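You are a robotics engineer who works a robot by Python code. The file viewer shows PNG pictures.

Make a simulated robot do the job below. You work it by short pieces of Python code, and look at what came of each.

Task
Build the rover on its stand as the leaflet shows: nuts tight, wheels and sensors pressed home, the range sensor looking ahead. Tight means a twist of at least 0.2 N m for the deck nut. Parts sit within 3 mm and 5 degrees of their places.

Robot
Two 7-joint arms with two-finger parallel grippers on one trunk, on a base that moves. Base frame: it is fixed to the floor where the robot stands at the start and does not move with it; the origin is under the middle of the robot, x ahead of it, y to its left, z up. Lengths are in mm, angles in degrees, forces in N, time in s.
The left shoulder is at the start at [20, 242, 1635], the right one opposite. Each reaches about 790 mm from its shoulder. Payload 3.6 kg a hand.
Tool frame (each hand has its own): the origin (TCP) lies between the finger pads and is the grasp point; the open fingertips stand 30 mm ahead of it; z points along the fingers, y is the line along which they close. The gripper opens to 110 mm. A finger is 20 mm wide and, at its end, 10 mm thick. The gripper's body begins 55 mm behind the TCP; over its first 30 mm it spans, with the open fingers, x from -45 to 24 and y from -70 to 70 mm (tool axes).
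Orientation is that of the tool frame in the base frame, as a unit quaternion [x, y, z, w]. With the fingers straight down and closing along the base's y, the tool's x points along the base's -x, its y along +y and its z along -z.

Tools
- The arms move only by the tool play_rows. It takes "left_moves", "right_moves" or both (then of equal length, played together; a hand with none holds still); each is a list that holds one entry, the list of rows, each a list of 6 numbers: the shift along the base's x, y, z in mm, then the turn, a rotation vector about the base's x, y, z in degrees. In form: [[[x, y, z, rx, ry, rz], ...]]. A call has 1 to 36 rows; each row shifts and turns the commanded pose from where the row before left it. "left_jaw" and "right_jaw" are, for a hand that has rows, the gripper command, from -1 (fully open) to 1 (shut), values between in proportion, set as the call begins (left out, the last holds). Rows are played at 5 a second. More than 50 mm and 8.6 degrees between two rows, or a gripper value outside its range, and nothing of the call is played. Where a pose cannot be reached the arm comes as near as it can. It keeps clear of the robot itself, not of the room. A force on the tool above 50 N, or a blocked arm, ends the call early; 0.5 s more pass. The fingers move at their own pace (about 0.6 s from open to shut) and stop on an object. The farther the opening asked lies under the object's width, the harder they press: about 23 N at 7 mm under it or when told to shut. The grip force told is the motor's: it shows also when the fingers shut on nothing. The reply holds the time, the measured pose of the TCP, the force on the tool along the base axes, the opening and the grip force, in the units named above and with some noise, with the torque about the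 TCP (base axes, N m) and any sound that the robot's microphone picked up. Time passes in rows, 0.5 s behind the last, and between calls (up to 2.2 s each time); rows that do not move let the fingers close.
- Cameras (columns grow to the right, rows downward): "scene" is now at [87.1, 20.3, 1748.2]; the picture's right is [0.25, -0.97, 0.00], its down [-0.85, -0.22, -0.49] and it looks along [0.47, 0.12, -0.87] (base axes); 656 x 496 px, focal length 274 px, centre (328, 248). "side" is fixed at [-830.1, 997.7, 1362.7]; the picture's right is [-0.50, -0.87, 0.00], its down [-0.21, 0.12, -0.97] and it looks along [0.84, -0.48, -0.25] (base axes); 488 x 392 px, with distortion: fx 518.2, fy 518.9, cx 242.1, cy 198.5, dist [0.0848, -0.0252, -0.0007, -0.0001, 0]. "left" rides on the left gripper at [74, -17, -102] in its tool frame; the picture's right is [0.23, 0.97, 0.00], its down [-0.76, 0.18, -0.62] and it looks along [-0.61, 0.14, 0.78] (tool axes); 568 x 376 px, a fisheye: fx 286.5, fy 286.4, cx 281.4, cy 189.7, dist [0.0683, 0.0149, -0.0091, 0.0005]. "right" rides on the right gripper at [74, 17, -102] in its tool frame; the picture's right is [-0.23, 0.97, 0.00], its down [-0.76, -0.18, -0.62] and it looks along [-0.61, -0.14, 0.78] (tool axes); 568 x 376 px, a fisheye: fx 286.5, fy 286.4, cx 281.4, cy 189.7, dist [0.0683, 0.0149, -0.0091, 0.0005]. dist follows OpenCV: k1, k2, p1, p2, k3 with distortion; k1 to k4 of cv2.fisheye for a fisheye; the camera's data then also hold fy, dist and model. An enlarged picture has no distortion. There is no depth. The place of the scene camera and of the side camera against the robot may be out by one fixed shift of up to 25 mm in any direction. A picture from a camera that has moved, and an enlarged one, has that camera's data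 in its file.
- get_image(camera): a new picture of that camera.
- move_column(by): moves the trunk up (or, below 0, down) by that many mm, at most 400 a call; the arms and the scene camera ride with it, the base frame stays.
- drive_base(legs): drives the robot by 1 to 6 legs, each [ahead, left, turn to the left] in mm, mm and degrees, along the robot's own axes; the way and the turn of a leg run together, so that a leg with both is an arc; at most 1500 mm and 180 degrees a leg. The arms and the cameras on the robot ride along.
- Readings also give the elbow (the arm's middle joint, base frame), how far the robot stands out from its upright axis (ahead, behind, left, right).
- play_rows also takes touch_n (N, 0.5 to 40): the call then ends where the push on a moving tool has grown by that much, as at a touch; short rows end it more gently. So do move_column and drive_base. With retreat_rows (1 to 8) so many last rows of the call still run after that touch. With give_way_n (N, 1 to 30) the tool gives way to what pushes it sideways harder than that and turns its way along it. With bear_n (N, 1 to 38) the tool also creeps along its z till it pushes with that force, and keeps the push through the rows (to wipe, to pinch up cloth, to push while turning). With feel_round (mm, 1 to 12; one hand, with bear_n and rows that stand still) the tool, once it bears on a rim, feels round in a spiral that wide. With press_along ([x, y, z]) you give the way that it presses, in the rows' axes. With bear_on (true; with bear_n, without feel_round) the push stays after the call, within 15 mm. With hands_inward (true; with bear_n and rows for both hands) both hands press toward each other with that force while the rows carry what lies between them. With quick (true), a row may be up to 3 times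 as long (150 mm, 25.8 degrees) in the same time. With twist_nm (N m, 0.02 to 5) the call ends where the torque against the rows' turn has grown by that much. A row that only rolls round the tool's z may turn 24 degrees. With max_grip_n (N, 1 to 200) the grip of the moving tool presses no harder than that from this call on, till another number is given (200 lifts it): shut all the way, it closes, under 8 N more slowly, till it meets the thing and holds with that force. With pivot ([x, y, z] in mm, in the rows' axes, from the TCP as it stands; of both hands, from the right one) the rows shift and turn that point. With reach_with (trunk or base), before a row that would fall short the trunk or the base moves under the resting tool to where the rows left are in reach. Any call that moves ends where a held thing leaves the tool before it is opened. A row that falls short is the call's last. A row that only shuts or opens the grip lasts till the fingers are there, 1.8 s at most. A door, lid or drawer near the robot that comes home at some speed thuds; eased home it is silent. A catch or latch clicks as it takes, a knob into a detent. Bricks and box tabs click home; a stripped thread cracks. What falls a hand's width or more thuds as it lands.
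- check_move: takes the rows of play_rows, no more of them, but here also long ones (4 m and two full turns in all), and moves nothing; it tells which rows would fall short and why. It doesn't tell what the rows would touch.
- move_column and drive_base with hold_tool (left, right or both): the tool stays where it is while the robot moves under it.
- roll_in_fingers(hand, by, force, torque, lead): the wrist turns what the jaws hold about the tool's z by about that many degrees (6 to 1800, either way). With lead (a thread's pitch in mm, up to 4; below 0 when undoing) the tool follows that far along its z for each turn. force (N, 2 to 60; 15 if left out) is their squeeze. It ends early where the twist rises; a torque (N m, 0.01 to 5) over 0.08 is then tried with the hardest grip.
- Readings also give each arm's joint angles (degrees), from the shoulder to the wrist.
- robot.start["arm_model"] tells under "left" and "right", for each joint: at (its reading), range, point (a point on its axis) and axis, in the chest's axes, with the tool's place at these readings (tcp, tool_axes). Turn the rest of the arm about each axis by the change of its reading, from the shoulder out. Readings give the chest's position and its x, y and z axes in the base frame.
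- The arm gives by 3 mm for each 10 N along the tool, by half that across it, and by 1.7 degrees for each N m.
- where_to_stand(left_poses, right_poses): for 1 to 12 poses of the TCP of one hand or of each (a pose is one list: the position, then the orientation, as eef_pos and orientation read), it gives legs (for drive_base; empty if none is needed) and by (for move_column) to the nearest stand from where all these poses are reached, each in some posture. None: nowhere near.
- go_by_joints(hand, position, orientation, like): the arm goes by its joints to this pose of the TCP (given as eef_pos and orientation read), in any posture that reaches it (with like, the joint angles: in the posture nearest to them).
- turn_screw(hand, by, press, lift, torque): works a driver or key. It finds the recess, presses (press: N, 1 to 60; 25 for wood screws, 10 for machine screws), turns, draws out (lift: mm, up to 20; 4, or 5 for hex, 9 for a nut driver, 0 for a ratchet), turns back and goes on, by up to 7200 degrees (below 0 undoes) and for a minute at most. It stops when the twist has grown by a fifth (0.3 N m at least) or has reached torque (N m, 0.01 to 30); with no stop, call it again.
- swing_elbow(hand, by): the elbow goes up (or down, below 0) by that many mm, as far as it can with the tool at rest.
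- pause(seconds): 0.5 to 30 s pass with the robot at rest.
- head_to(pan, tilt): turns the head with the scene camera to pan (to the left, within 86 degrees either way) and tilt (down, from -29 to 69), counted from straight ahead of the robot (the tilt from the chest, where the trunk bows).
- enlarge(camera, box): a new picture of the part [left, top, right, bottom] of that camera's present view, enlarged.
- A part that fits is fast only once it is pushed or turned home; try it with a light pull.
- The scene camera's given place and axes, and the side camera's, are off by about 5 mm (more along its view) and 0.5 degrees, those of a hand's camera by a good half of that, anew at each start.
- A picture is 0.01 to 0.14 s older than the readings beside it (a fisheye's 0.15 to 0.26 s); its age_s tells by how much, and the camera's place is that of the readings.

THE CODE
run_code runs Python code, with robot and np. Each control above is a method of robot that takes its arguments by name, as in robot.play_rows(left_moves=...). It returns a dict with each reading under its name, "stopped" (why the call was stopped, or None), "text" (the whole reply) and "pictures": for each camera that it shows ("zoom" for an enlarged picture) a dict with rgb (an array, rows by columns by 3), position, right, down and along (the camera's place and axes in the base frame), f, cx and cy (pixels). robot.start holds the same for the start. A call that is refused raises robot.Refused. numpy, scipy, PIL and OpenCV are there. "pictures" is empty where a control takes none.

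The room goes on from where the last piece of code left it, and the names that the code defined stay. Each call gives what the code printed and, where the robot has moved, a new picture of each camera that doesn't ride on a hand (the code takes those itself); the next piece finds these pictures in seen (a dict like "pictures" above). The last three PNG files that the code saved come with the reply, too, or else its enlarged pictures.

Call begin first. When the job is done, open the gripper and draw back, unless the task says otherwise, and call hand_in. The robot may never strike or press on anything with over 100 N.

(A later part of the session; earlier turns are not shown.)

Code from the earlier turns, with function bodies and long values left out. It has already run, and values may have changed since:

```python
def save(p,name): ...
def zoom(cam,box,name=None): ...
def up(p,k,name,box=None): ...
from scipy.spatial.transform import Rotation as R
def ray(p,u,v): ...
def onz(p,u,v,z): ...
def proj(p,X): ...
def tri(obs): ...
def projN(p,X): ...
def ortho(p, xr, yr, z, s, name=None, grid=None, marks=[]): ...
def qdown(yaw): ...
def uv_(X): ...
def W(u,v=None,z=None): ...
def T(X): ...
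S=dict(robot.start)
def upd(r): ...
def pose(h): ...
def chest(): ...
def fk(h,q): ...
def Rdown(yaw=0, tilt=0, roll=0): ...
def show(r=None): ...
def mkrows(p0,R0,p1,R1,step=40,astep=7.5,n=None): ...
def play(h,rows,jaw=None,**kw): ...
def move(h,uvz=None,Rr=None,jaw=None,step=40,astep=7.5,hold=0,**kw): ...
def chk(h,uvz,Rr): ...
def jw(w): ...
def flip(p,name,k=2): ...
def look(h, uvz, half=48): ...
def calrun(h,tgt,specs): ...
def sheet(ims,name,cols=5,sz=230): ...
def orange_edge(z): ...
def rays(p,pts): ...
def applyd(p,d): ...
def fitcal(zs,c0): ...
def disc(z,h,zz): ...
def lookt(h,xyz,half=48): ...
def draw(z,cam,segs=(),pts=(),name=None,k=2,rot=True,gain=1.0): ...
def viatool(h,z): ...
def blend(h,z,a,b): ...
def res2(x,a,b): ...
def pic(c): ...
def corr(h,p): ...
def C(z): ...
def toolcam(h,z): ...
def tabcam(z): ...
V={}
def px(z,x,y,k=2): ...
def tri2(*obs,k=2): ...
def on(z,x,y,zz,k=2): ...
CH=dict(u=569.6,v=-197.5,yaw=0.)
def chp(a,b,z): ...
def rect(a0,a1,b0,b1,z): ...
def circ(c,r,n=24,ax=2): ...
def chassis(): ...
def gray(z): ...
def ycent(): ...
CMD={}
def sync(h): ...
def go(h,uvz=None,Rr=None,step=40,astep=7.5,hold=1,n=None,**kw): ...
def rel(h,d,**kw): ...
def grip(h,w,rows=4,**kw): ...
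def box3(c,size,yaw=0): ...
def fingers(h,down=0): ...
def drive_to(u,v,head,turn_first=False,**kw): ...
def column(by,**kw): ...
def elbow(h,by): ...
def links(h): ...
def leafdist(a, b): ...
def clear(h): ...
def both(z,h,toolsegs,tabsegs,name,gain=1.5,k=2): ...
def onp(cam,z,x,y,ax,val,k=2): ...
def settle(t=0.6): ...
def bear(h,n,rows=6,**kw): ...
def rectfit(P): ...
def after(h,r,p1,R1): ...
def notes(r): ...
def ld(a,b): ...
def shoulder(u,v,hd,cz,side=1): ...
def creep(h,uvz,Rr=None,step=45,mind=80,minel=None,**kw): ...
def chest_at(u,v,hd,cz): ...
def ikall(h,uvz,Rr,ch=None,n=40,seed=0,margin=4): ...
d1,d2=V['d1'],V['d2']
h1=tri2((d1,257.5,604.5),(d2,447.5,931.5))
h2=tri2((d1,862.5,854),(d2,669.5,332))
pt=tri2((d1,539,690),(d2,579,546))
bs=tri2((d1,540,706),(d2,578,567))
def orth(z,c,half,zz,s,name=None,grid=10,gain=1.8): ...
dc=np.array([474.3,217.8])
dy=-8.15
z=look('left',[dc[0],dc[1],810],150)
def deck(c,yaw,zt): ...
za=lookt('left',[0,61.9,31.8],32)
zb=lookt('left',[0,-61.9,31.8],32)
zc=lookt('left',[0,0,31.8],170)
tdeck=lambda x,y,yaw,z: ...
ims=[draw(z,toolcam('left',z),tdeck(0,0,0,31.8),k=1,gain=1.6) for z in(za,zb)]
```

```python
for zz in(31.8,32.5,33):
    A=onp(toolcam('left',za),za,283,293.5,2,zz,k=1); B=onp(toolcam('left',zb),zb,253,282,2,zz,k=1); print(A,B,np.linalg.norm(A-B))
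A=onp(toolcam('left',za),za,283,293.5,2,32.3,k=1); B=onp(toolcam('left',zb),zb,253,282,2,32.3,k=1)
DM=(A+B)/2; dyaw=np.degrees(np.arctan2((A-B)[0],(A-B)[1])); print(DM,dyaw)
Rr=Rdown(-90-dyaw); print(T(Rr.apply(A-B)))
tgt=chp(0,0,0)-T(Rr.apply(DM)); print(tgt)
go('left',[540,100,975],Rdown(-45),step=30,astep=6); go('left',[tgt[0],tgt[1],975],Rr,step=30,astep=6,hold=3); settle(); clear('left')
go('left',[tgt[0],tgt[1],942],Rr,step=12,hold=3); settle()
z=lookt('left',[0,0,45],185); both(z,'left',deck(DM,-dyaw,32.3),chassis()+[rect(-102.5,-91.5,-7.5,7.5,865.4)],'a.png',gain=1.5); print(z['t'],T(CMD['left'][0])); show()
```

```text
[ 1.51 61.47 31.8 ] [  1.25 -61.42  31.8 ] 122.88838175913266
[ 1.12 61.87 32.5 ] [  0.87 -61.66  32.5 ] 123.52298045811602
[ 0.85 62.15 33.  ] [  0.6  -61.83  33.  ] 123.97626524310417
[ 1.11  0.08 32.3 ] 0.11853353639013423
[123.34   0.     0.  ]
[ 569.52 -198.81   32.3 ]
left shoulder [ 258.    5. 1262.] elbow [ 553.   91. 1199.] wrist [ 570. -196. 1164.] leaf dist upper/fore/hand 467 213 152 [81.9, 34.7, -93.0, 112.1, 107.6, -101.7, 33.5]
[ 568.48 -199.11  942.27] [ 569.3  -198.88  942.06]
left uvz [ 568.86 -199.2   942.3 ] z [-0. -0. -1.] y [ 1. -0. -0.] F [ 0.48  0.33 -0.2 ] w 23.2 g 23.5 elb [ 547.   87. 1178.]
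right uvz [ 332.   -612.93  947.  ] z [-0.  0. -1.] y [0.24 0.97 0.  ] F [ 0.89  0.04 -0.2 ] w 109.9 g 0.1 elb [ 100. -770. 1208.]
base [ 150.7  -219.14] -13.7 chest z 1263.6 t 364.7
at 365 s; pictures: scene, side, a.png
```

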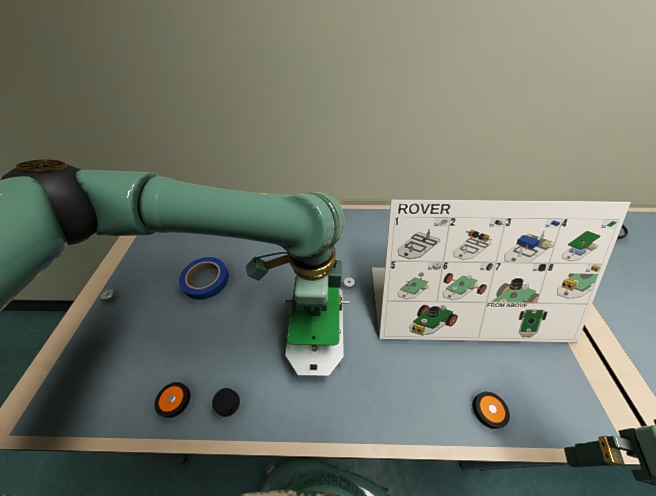

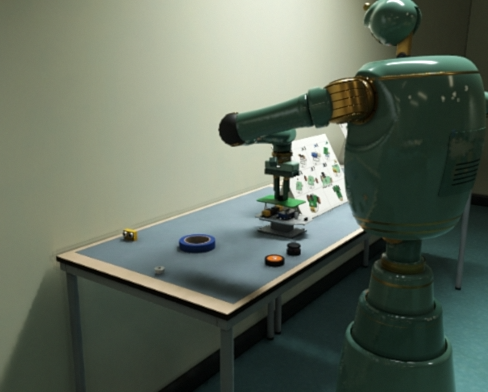

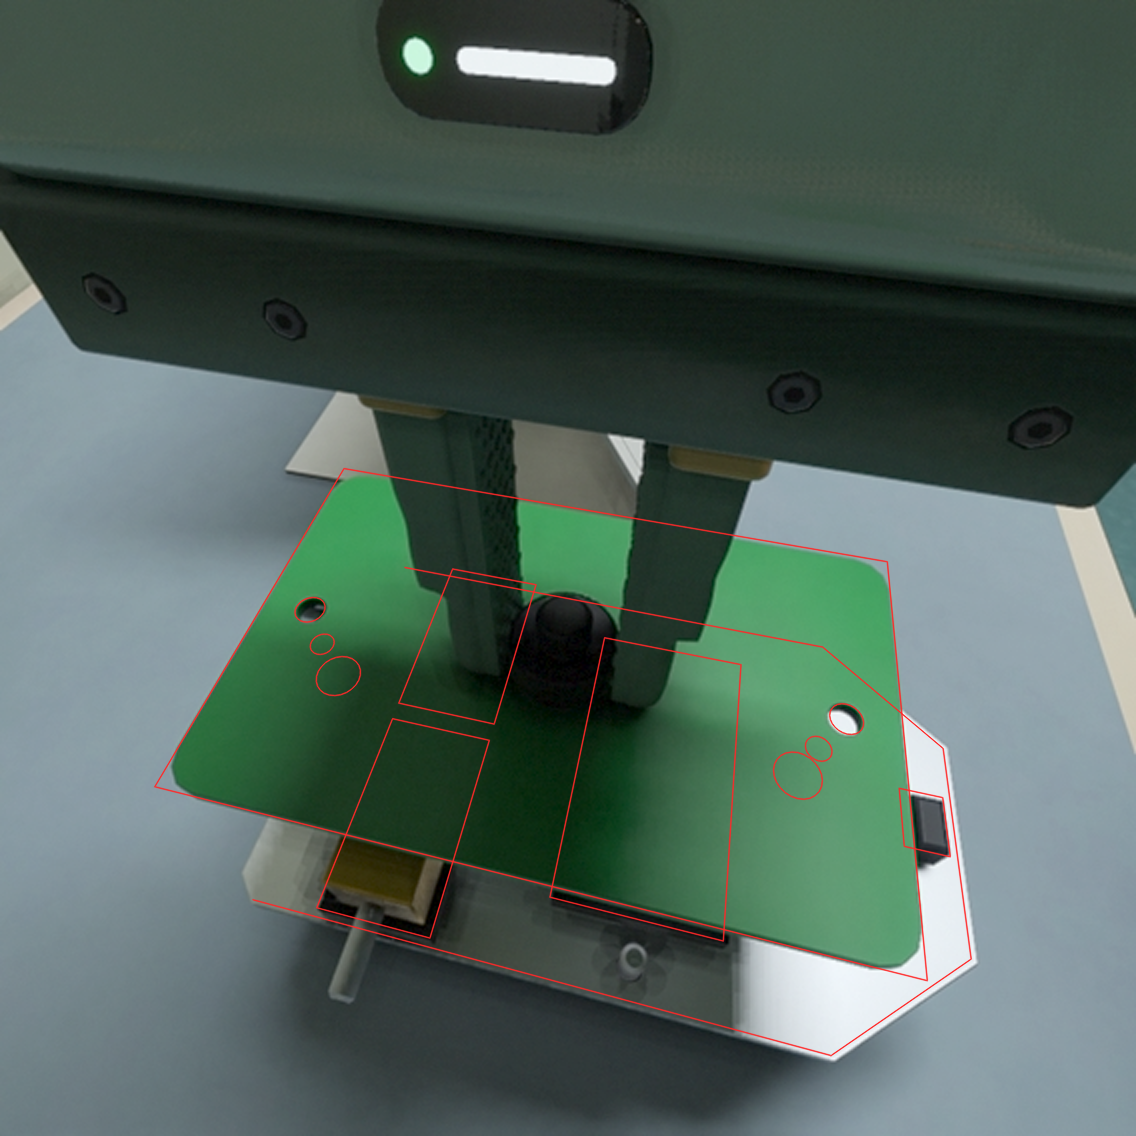

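```python
go('left',[569.3,-198.9,934],Rr,step=10,hold=2); settle(); print(T(pose('left')[0]))
r=go('left',[569.3,-198.9,908],Rr,n=22,touch_n=3.5); notes(r); settle(); show(); print(T(S['left_wrist_torque']))
def holes():
    za=lookt('left',A,26); zb=lookt('left',B,26)
    ims=[both(z,'left',deck(DM,-dyaw,32.3),[circ(chp(s*61.9,0,894),2)],None,k=1,gain=1.6) for z,s in((za,1),(zb,-1))]; sheet(ims,'a.png',2,568); return za,zb
hh=holes()
```

```text
[ 568.66 -199.65  933.9 ]
STOPPED: stopped in row 6 (left hand): the force on the tool changed by as much as was asked; the commanded pose now lies on the row's line, as far along as the tool got
left uvz [ 569.94 -199.24  932.2 ] z [-0. -0. -1.] y [ 1. -0. -0.] F [ 0.04  0.09 -0.7 ] w 23.2 g 22.9 elb [ 546.   83. 1170.]
right uvz [ 332.   -612.93  947.  ] z [-0.  0. -1.] y [0.24 0.97 0.  ] F [-0.27  0.12 -0.8 ] w 109.9 g 0.0 elb [ 100. -770. 1208.]
base [ 150.7  -219.14] -13.7 chest z 1263.6 t 368.3
[ 0.05  0.01 -0.02]
at 368 s; pictures: scene, side, a.png
```

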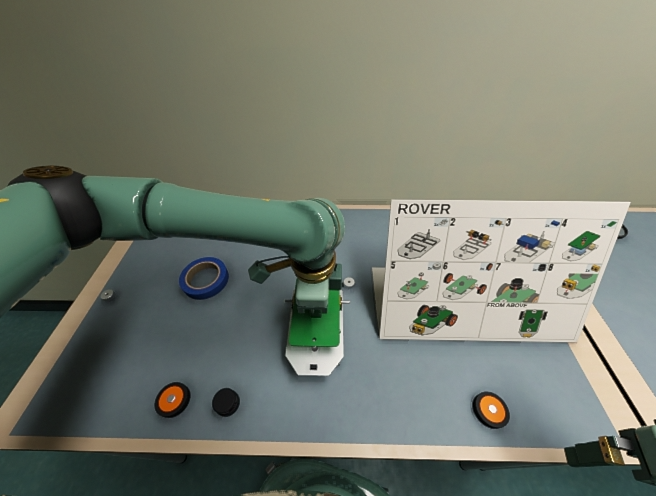

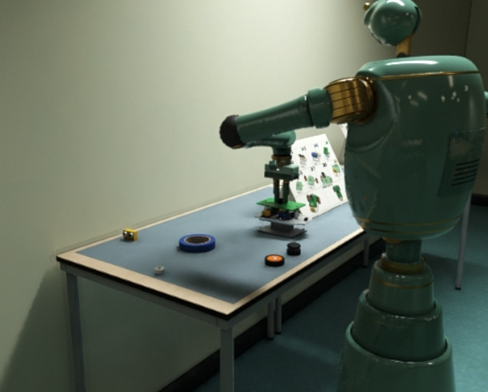

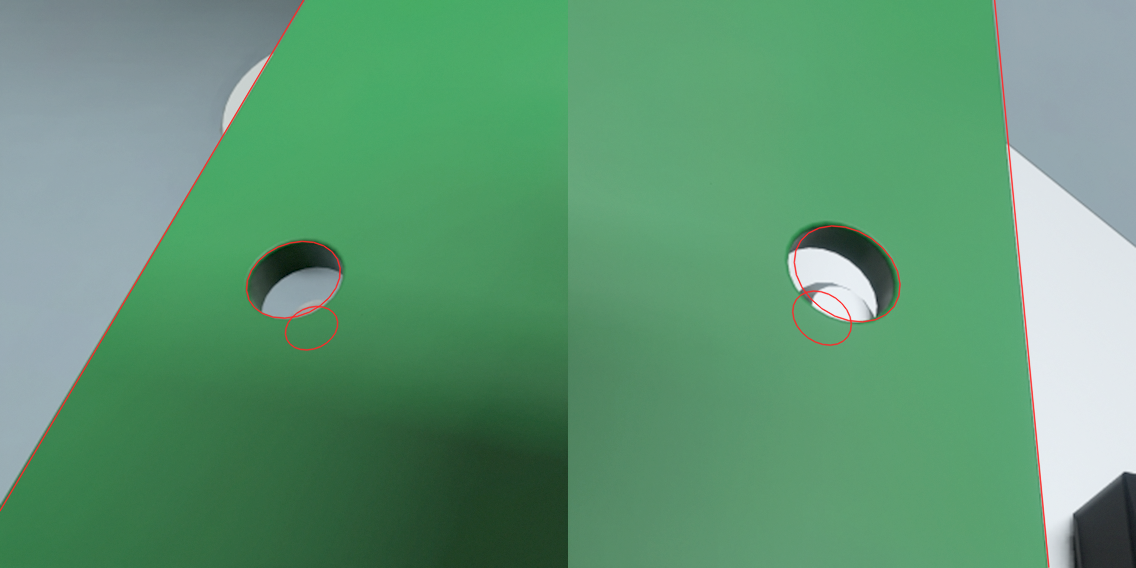

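```python
r=play('left',[list(W(-.4,.15,0))+[0,0,0]]*2+[[0]*6]*10,bear_n=4); notes(r); sync('left'); show(); print(T(S['left_wrist_torque']))
hh=holes()
```

```text
left uvz [ 569.91 -199.55  916.  ] z [ 0.  0. -1.] y [ 1. -0.  0.] F [-0.94  0.09 -1.3 ] w 23.2 g 23.1 elb [ 546.   84. 1164.]
right uvz [ 332.04 -612.84  947.1 ] z [-0.  0. -1.] y [0.24 0.97 0.  ] F [ 0.24  0.55 -0.2 ] w 109.9 g 0.0 elb [ 100. -770. 1208.]
base [ 150.7  -219.14] -13.7 chest z 1263.6 t 371.0
[ 0.03 -0.01  0.02]
at 371 s; pictures: scene, side, a.png
```

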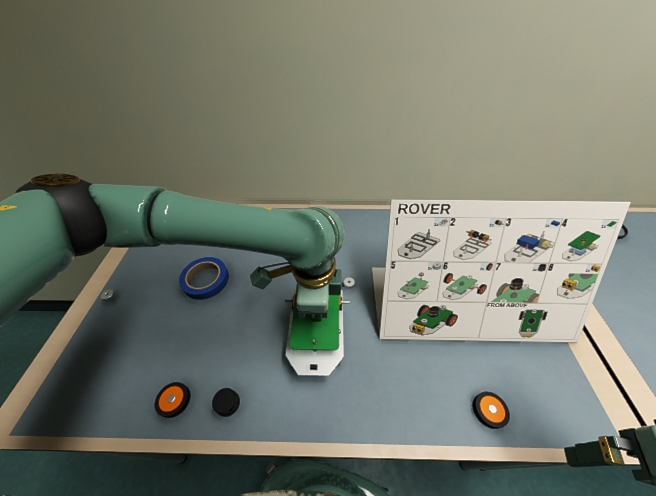

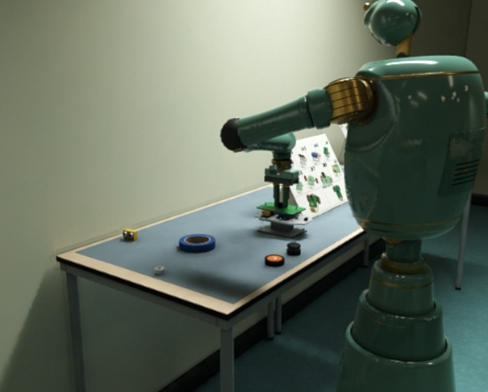

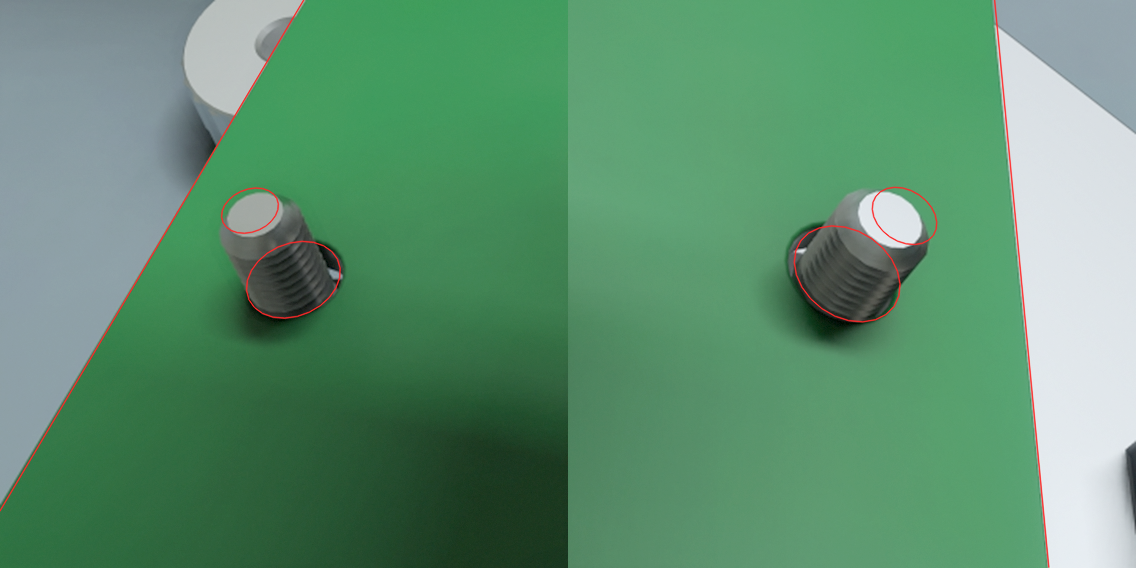

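```python
bear('left',6,8)
grip('left',40); rel('left',[0,0,20],step=8); go('left',[600,-190,970],jaw=-1,hold=2); settle()
z=look('left',[631.5,-197.7,888],30); V['sr1']=z; z2=look('left',[688,-271,808],30); V['nb1']=z2
go('left',[520,-190,970],hold=2); settle(); V['sf1']=look('left',[507.7,-197.7,888],30)
go('left',[510,-197,965],Rdown(0),hold=2); settle(); V['sf2']=look('left',[507.7,-197.7,888],30)
z=look('left',[560,-198,875],130); flip(z,'b.png')
go('left',[640,-205,965],Rdown(0),hold=2); settle(); V['sr2']=look('left',[631.5,-197.7,888],30); V['nb2']=look('left',[688,-271,808],30)
sheet([np.rot90(V[k]['rgb'],2) for k in('sr1','sr2','sf1','sf2','nb1','nb2')],'a.png',2,568)
```

```text
bear [ 569.95 -199.46  914.4 ] F [-1.    1.43  4.2 ] M [0.03 0.05 0.01] w 23.2
left width 40.1 grip 0.0 F [ 0.03  0.31 -0.5 ]
left off by 4.6 mm 0.0 deg [ 596.8  -187.34  968.1 ]
left off by 5.7 mm 0.0 deg [ 522.05 -190.51  975.3 ]
left off by 5.1 mm 0.5 deg [ 511.34 -199.31  960.7 ]
at 387 s; pictures: scene, side, b.png, a.png
```

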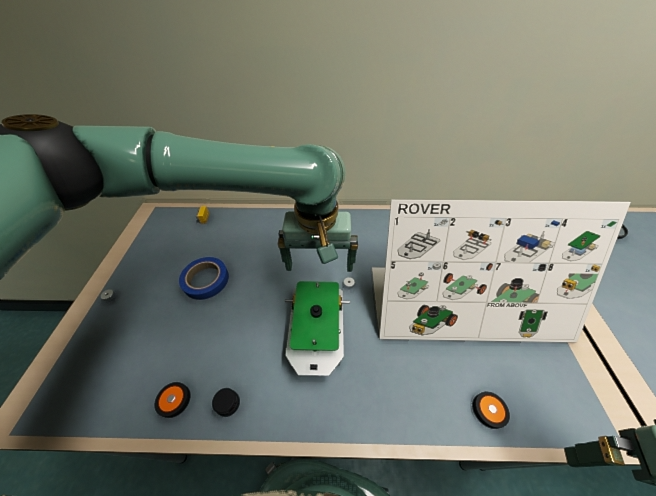

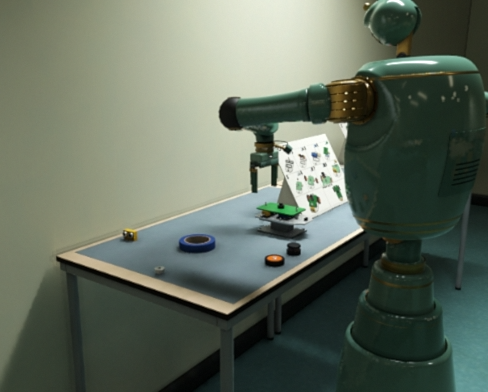

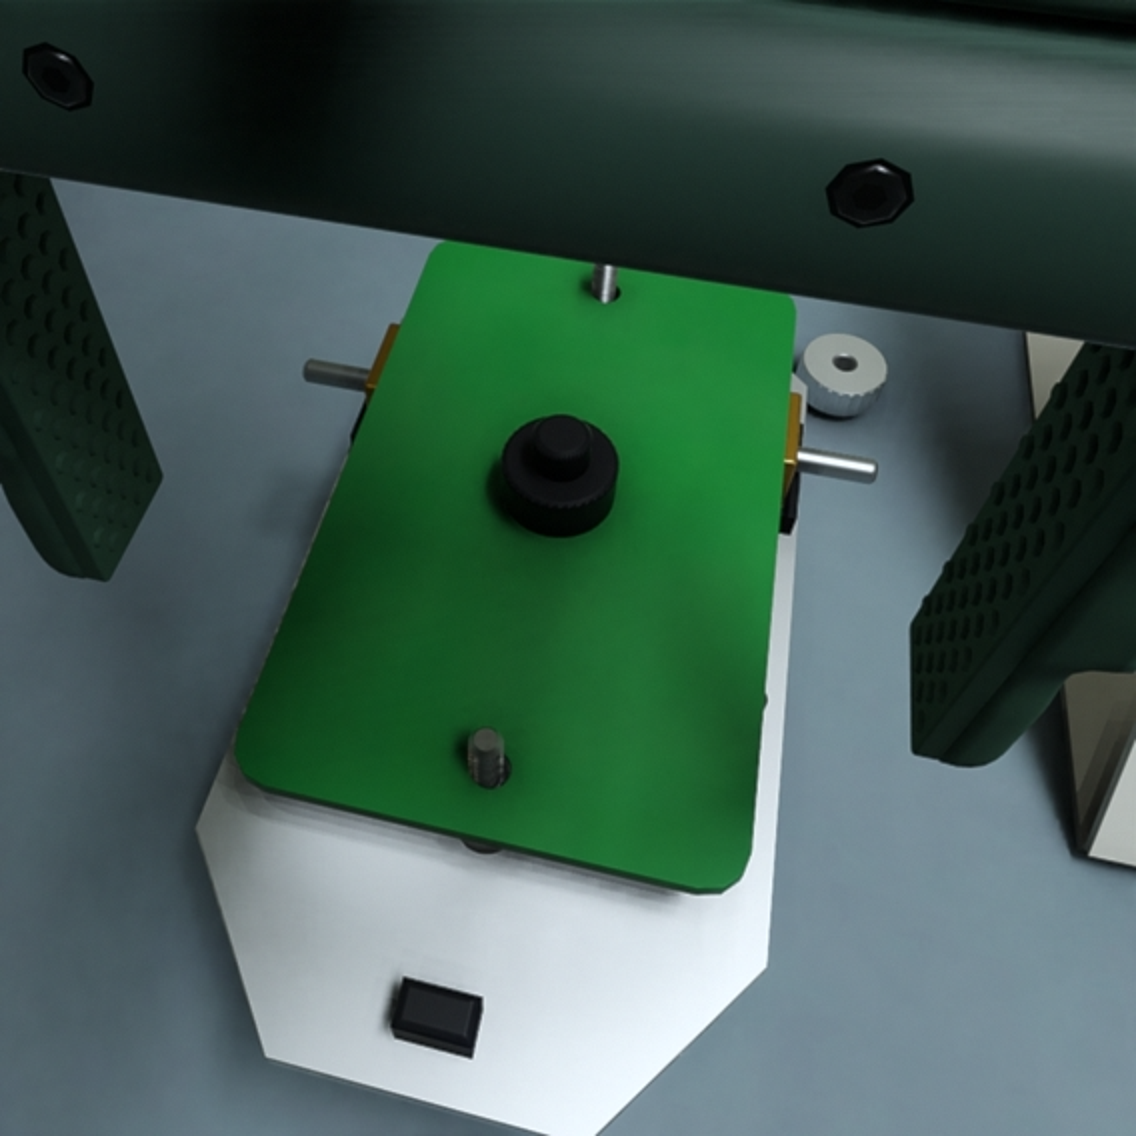

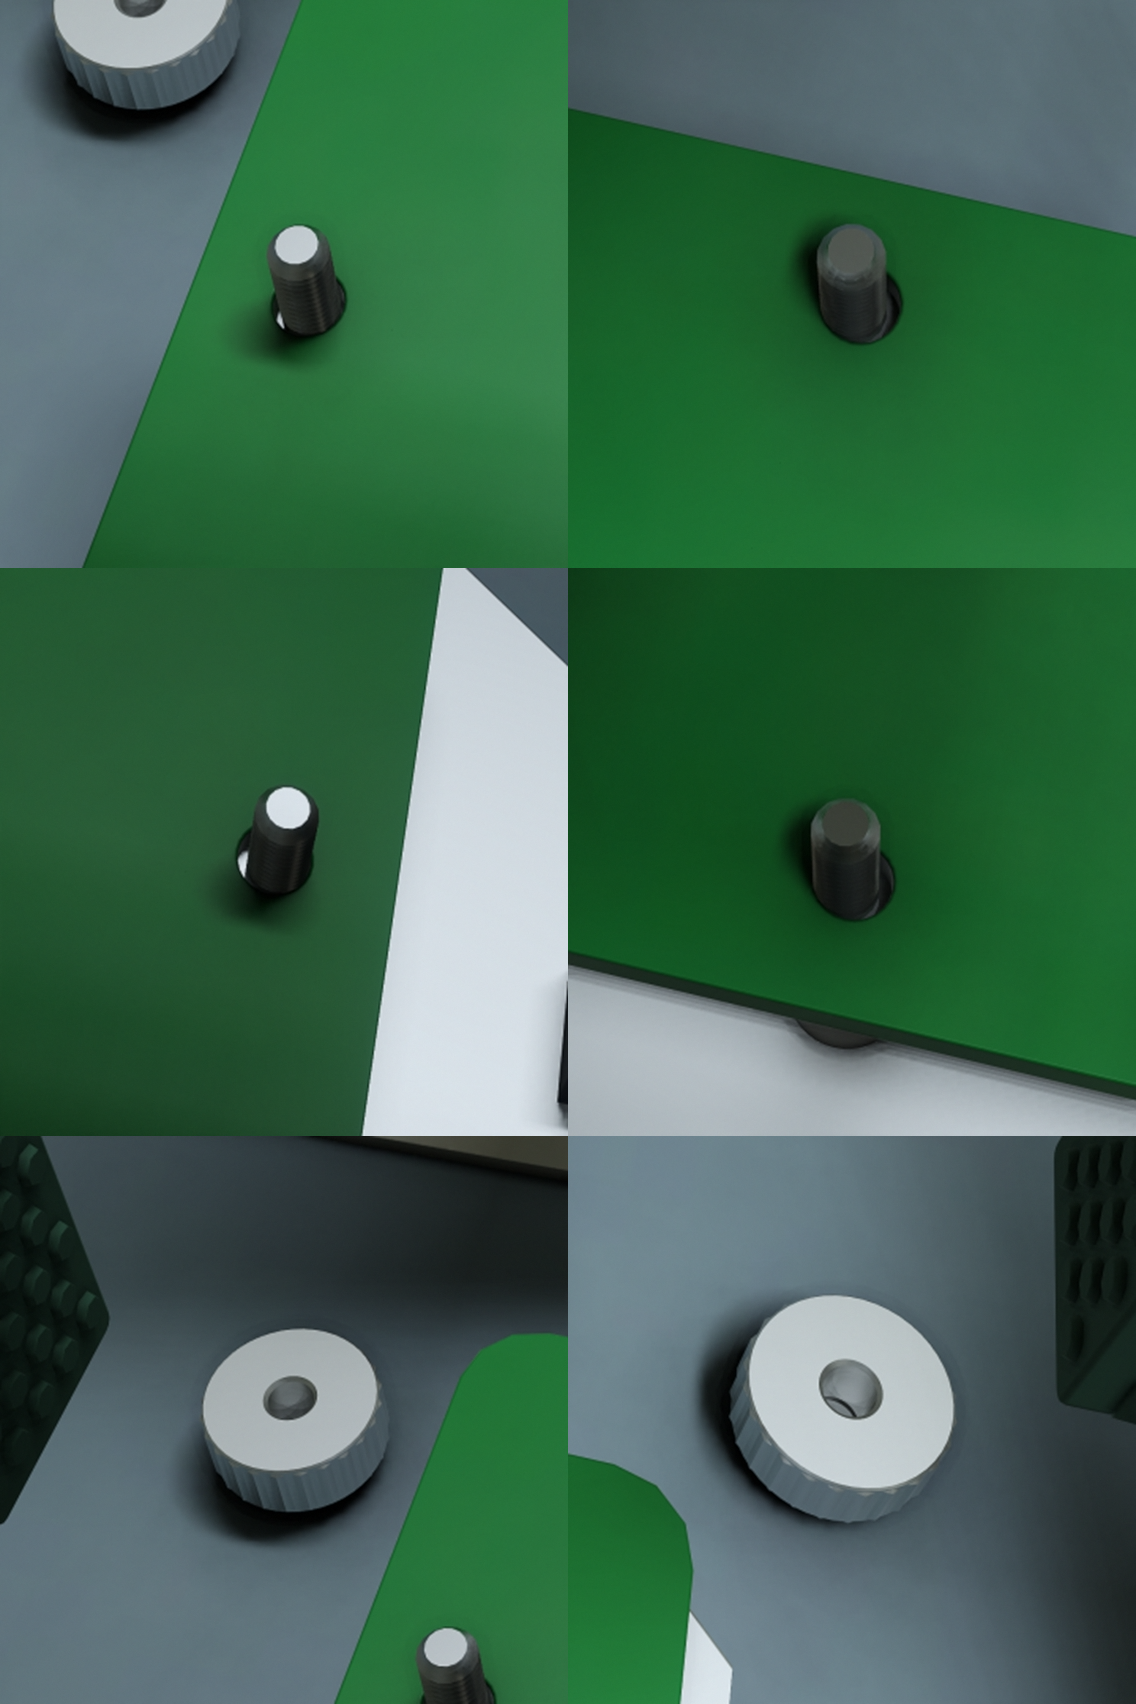

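```python
print('rear',tri2((V['sr1'],296.5,245),(V['sr2'],851-568,256),k=1)); print('front',tri2((V['sf1'],288,807.5-568),(V['sf2'],846-568,822-568),k=1))
print('nutB',tri2((V['nb1'],290,1398-1136),(V['nb2'],851-568,1389-1136),k=1))
for zz in(811,812,813): 
    z=V['nb2']; print(zz,on(z,851-568,1389-1136,zz,1),np.linalg.norm(on(z,748-568,1372-1136,zz,1)-on(z,954-568,1412-1136,zz,1)),'hole',np.linalg.norm(on(z,819-568,1383-1136,zz,1)-on(z,883-568,1396-1136,zz,1)),on(V['nb1'],290,1398-1136,zz,1))
z=V['sr2']; print('stud dia',np.linalg.norm(on(z,817-568,262,892,1)-on(z,886-568,262,892,1)),'flat',np.linalg.norm(on(z,828-568,256,894,1)-on(z,874-568,256,894,1)))
show(); print(T(CMD['left'][0])); clear('left')
```

```text
rear (array([ 630.4 , -197.7 ,  894.87]), [0.45, 0.45])
front (array([ 506.86, -197.67,  895.31]), [0.39, 0.39])
nutB (array([ 687.38, -271.01,  813.51]), [0.52, 0.52])
811 [ 689.13 -271.65  811.  ] 25.96014307986293 hole 8.073525578242341 [ 687.84 -272.32  811.  ]
812 [ 688.65 -271.45  812.  ] 25.860388486277547 hole 8.042502202894179 [ 687.44 -271.71  812.  ]
813 [ 688.18 -271.24  813.  ] 25.760633892692166 hole 8.011478827546021 [ 687.03 -271.1   813.  ]
stud dia 5.961691787816525 flat 3.9371419217788377
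left uvz [ 640.64 -202.7   967.3 ] z [-0. -0. -1.] y [-0.  1. -0.] F [0.67 0.03 0.5 ] w 110.0 g 0.1 elb [ 562.   70. 1218.]
right uvz [ 332.   -612.93  947.  ] z [-0.  0. -1.] y [0.24 0.97 0.  ] F [-0.48  0.65 -0.2 ] w 109.9 g 0.1 elb [ 100. -770. 1208.]
base [ 150.7  -219.14] -13.7 chest z 1263.6 t 387.0
[ 640.44 -203.64  966.38]
left shoulder [ 258.    5. 1262.] elbow [ 562.   69. 1220.] wrist [ 641. -202. 1157.] leaf dist upper/fore/hand 452 170 129 [87.4, 30.7, -98.8, 95.1, 110.3, -93.1, 107.4]
at 387 s; pictures: none, as the robot has not moved
```

```python
CH['u']=569.0; SF=np.array([507.0,-197.7,894.8]); SR=np.array([630.8,-197.7,894.8])
def tipat(uvz,Rr,d=30): return np.array(uvz,float)-T(Rr.apply([0,0,d]))
nb=np.array([687.8,-271.3]); Rr=Rdown(-90,13)
go('left',[690,-190,965],Rr,jaw=jw(40),hold=2); print(chk('left',tipat([*nb,804.5],Rr),Rr))
go('left',tipat([*nb,900],Rr)+[0,15,0]); go('left',tipat([*nb,845],Rr),step=15,hold=2); settle(); clear('left')
z=look('left',[*nb,810],60); draw(z,tabcam(z),[circ([*nb,812],13),circ([*nb,812],4)],name='a.png',gain=1.4)
a=proj(pic('scene'),W(690,-290,950)); zoom('scene',[a[0]-70,a[1]-70,a[0]+70,a[1]+60],'b.png');
```

```text
every row is in reach
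left shoulder [ 258.    5. 1262.] elbow [ 541.   19. 1127.] wrist [ 689. -220. 1059.] leaf dist upper/fore/hand 389 112 97 [67.9, 20.2, -83.2, 69.3, 96.1, -78.9, -5.9]
at 393 s; pictures: scene, side, a.png, b.png
```

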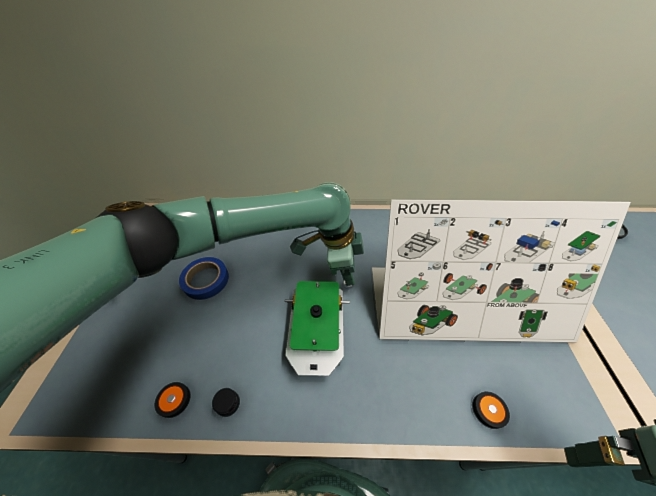

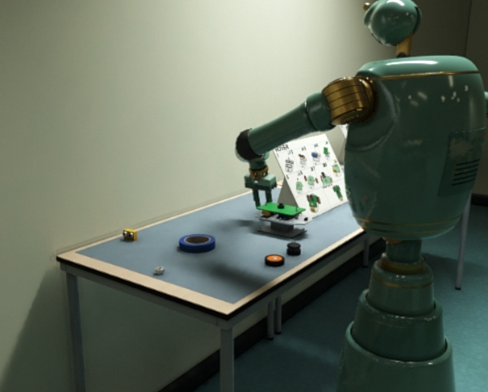

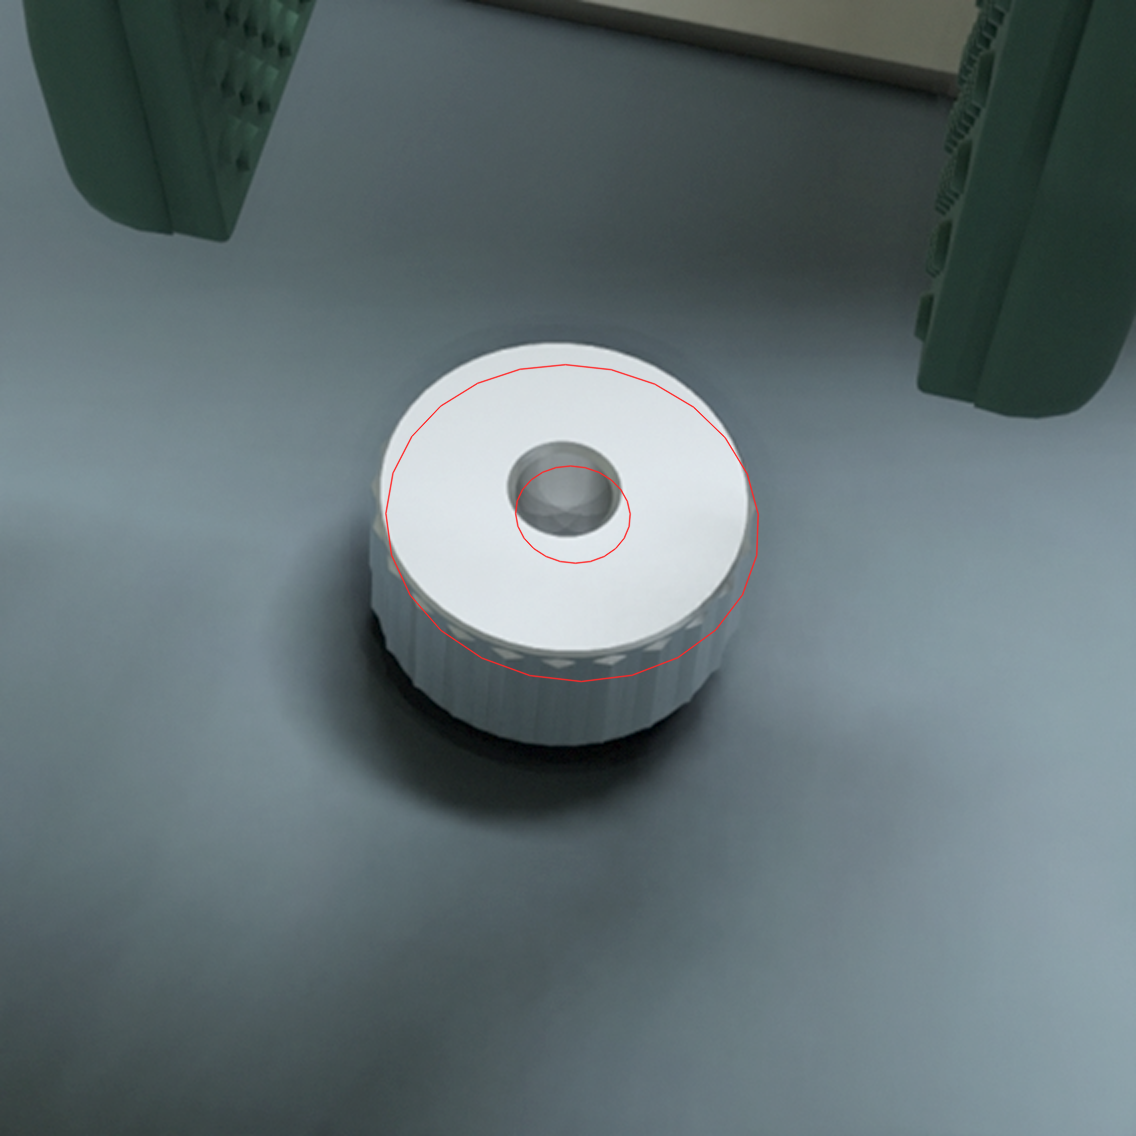

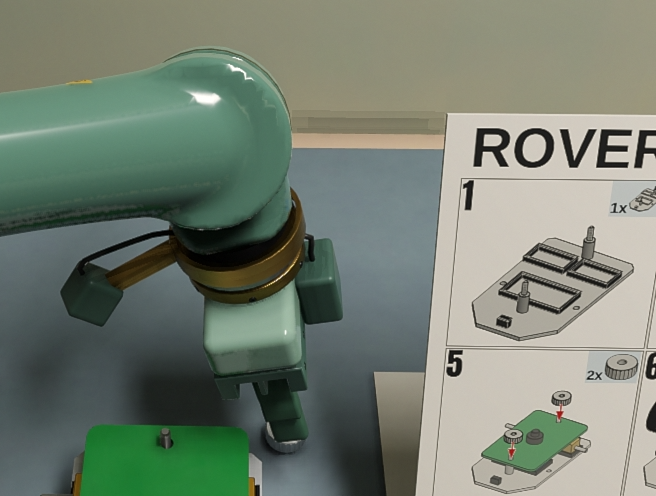

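```python
nb=on(z,564,489,812.5)[:2]; print(nb); nb=(nb+np.array([687.6,-271.2]))/2
go('left',[nb[0],-255,880],Rdown(-80),step=10,astep=3); go('left',[*nb,868],step=8,hold=2,touch_n=5); settle(); clear('left')
z=look('left',[*nb,810],60); draw(z,tabcam(z),[circ([*nb,812],13),circ([*nb,812],4)]+fingers('left',26),name='a.png',gain=1.4)
a=proj(pic('scene'),W(690,-290,950)); zoom('scene',[a[0]-70,a[1]-70,a[0]+70,a[1]+60],'b.png');
```

```text
[ 688.76 -272.75]
left shoulder [ 258.    5. 1262.] elbow [ 543.  -37. 1139.] wrist [ 690. -273. 1058.] leaf dist upper/fore/hand 342 59 59 [71.6, 10.3, -88.7, 58.3, 98.1, -90.2, 10.4]
at 397 s; pictures: scene, side, a.png, b.png
```

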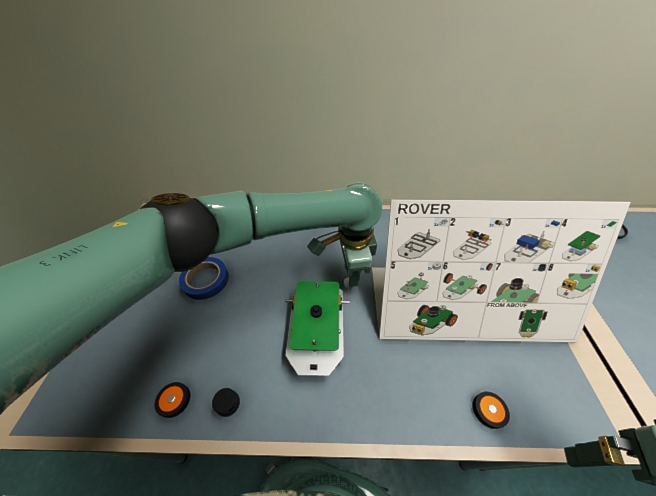

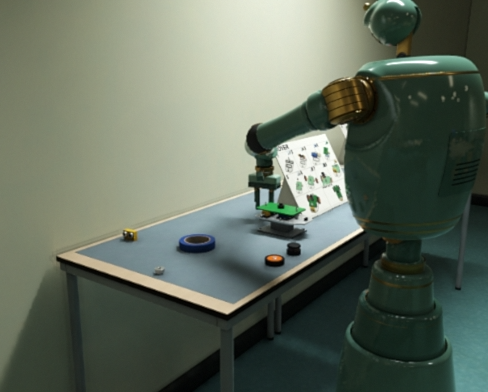

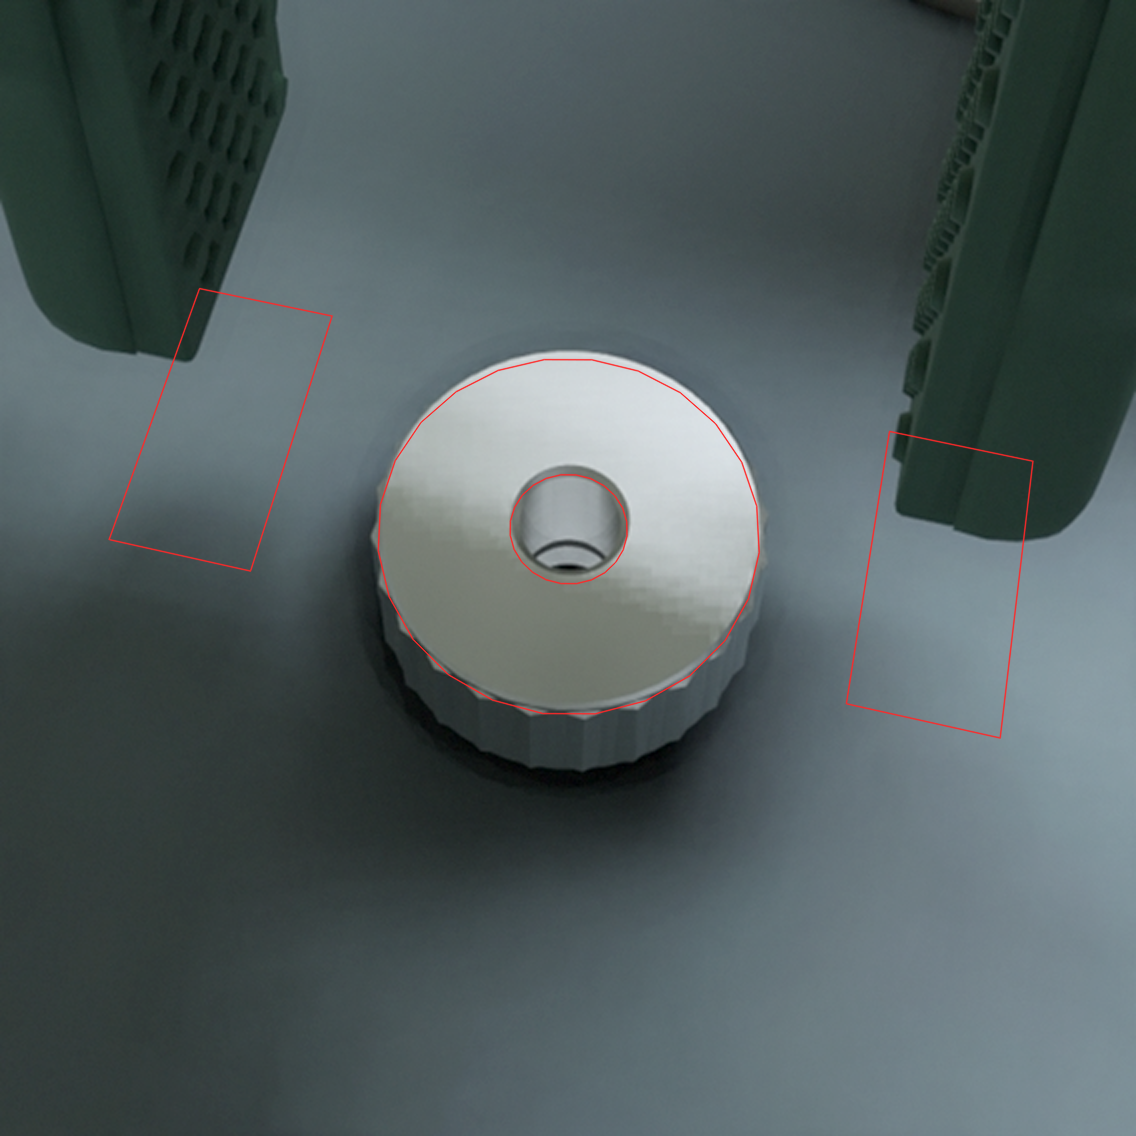

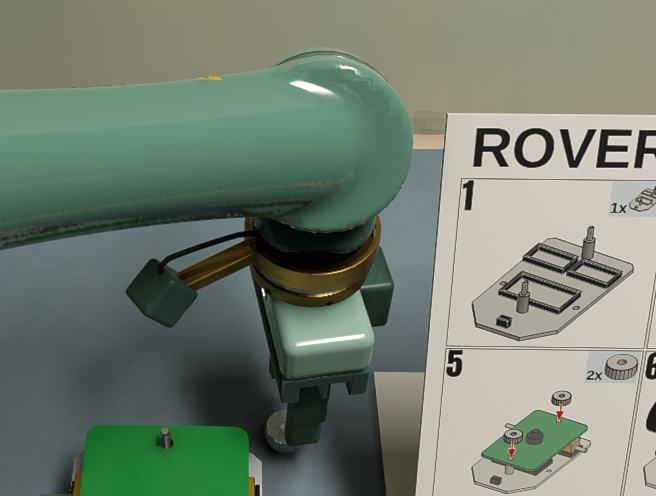

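```python
go('left',[nb[0],nb[1]-.3,833.2],step=7,hold=2,touch_n=4); settle(); print(T(pose('left')[0]),S['left_contact_force'])
grip('left',None,rows=7,max_grip_n=20); print(T(pose('left')[0])); ZG=T(pose('left')[0])[2]
go('left',[nb[0],nb[1]+1,880],step=12); go('left',[690,-225,950],step=20); go('left',[665,-190,965],Rdown(0),hold=3); settle(); clear('left')
z=lookt('left',[0,0,24],45); V['hn']=z; draw(z,toolcam('left',z),[circ([0,0,21],13),circ([0,0,21],4),circ([0,0,33],13.5)],name='a.png',gain=1.3); print(S['left_grip_width'])
```

```text
[ 688.4  -272.45  833.2 ] [1.1, -0.3, 0.3]
left width 24.4 grip 17.7 F [-0.31  1.02  1.7 ]
[ 688.05 -272.74  833.4 ]
left shoulder [ 258.    5. 1263.] elbow [ 560.   72. 1215.] wrist [ 666. -190. 1153.] leaf dist upper/fore/hand 453 170 142 [85.9, 31.2, -97.0, 89.9, 110.7, -93.9, 101.9]
24.4
at 409 s; pictures: scene, side, a.png
```

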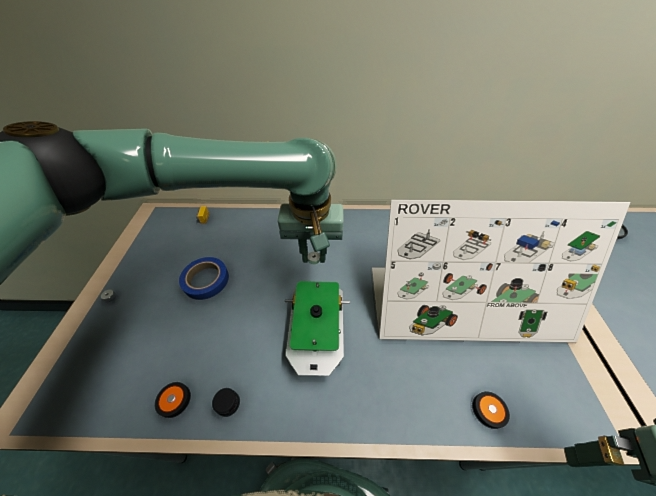

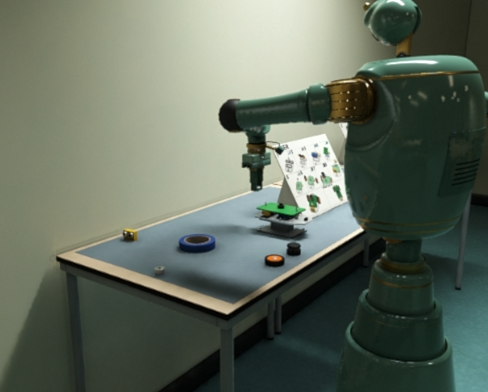

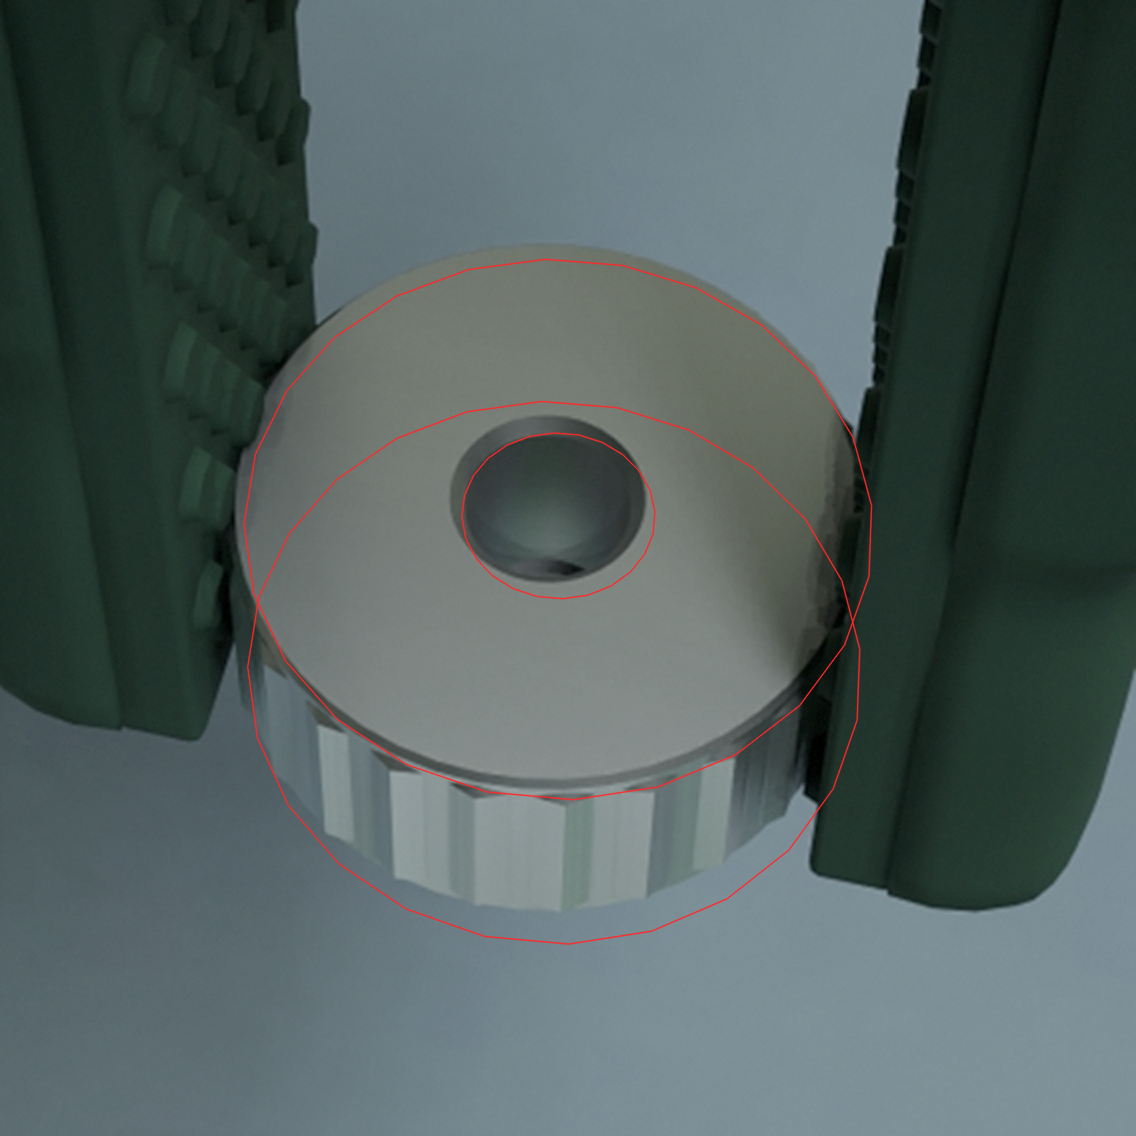

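```python
NT=onp(toolcam('left',z),z,548,498,2,20.7); print(NT)
def nutsegs(NT): return [circ(NT,4),circ(NT,13)]
Rr=Rdown(0); P=SR-T(Rr.apply([NT[0],NT[1],0])); go('left',[P[0],P[1],964],Rr,hold=3); settle()
z=look('left',SR+[0,0,18],45); both(z,'left',nutsegs(NT),[circ(SR,2)],'a.png',gain=1.3); print(z['t'],T(CMD['left'][0]),P); V['ns']=z
```

```text
[-0.48  0.53 20.7 ]
[ 630.17 -199.59  962.6 ] [ 630.21 -198.67  963.7 ] [ 630.32 -198.23  894.8 ]
at 410 s; pictures: scene, side, a.png
```

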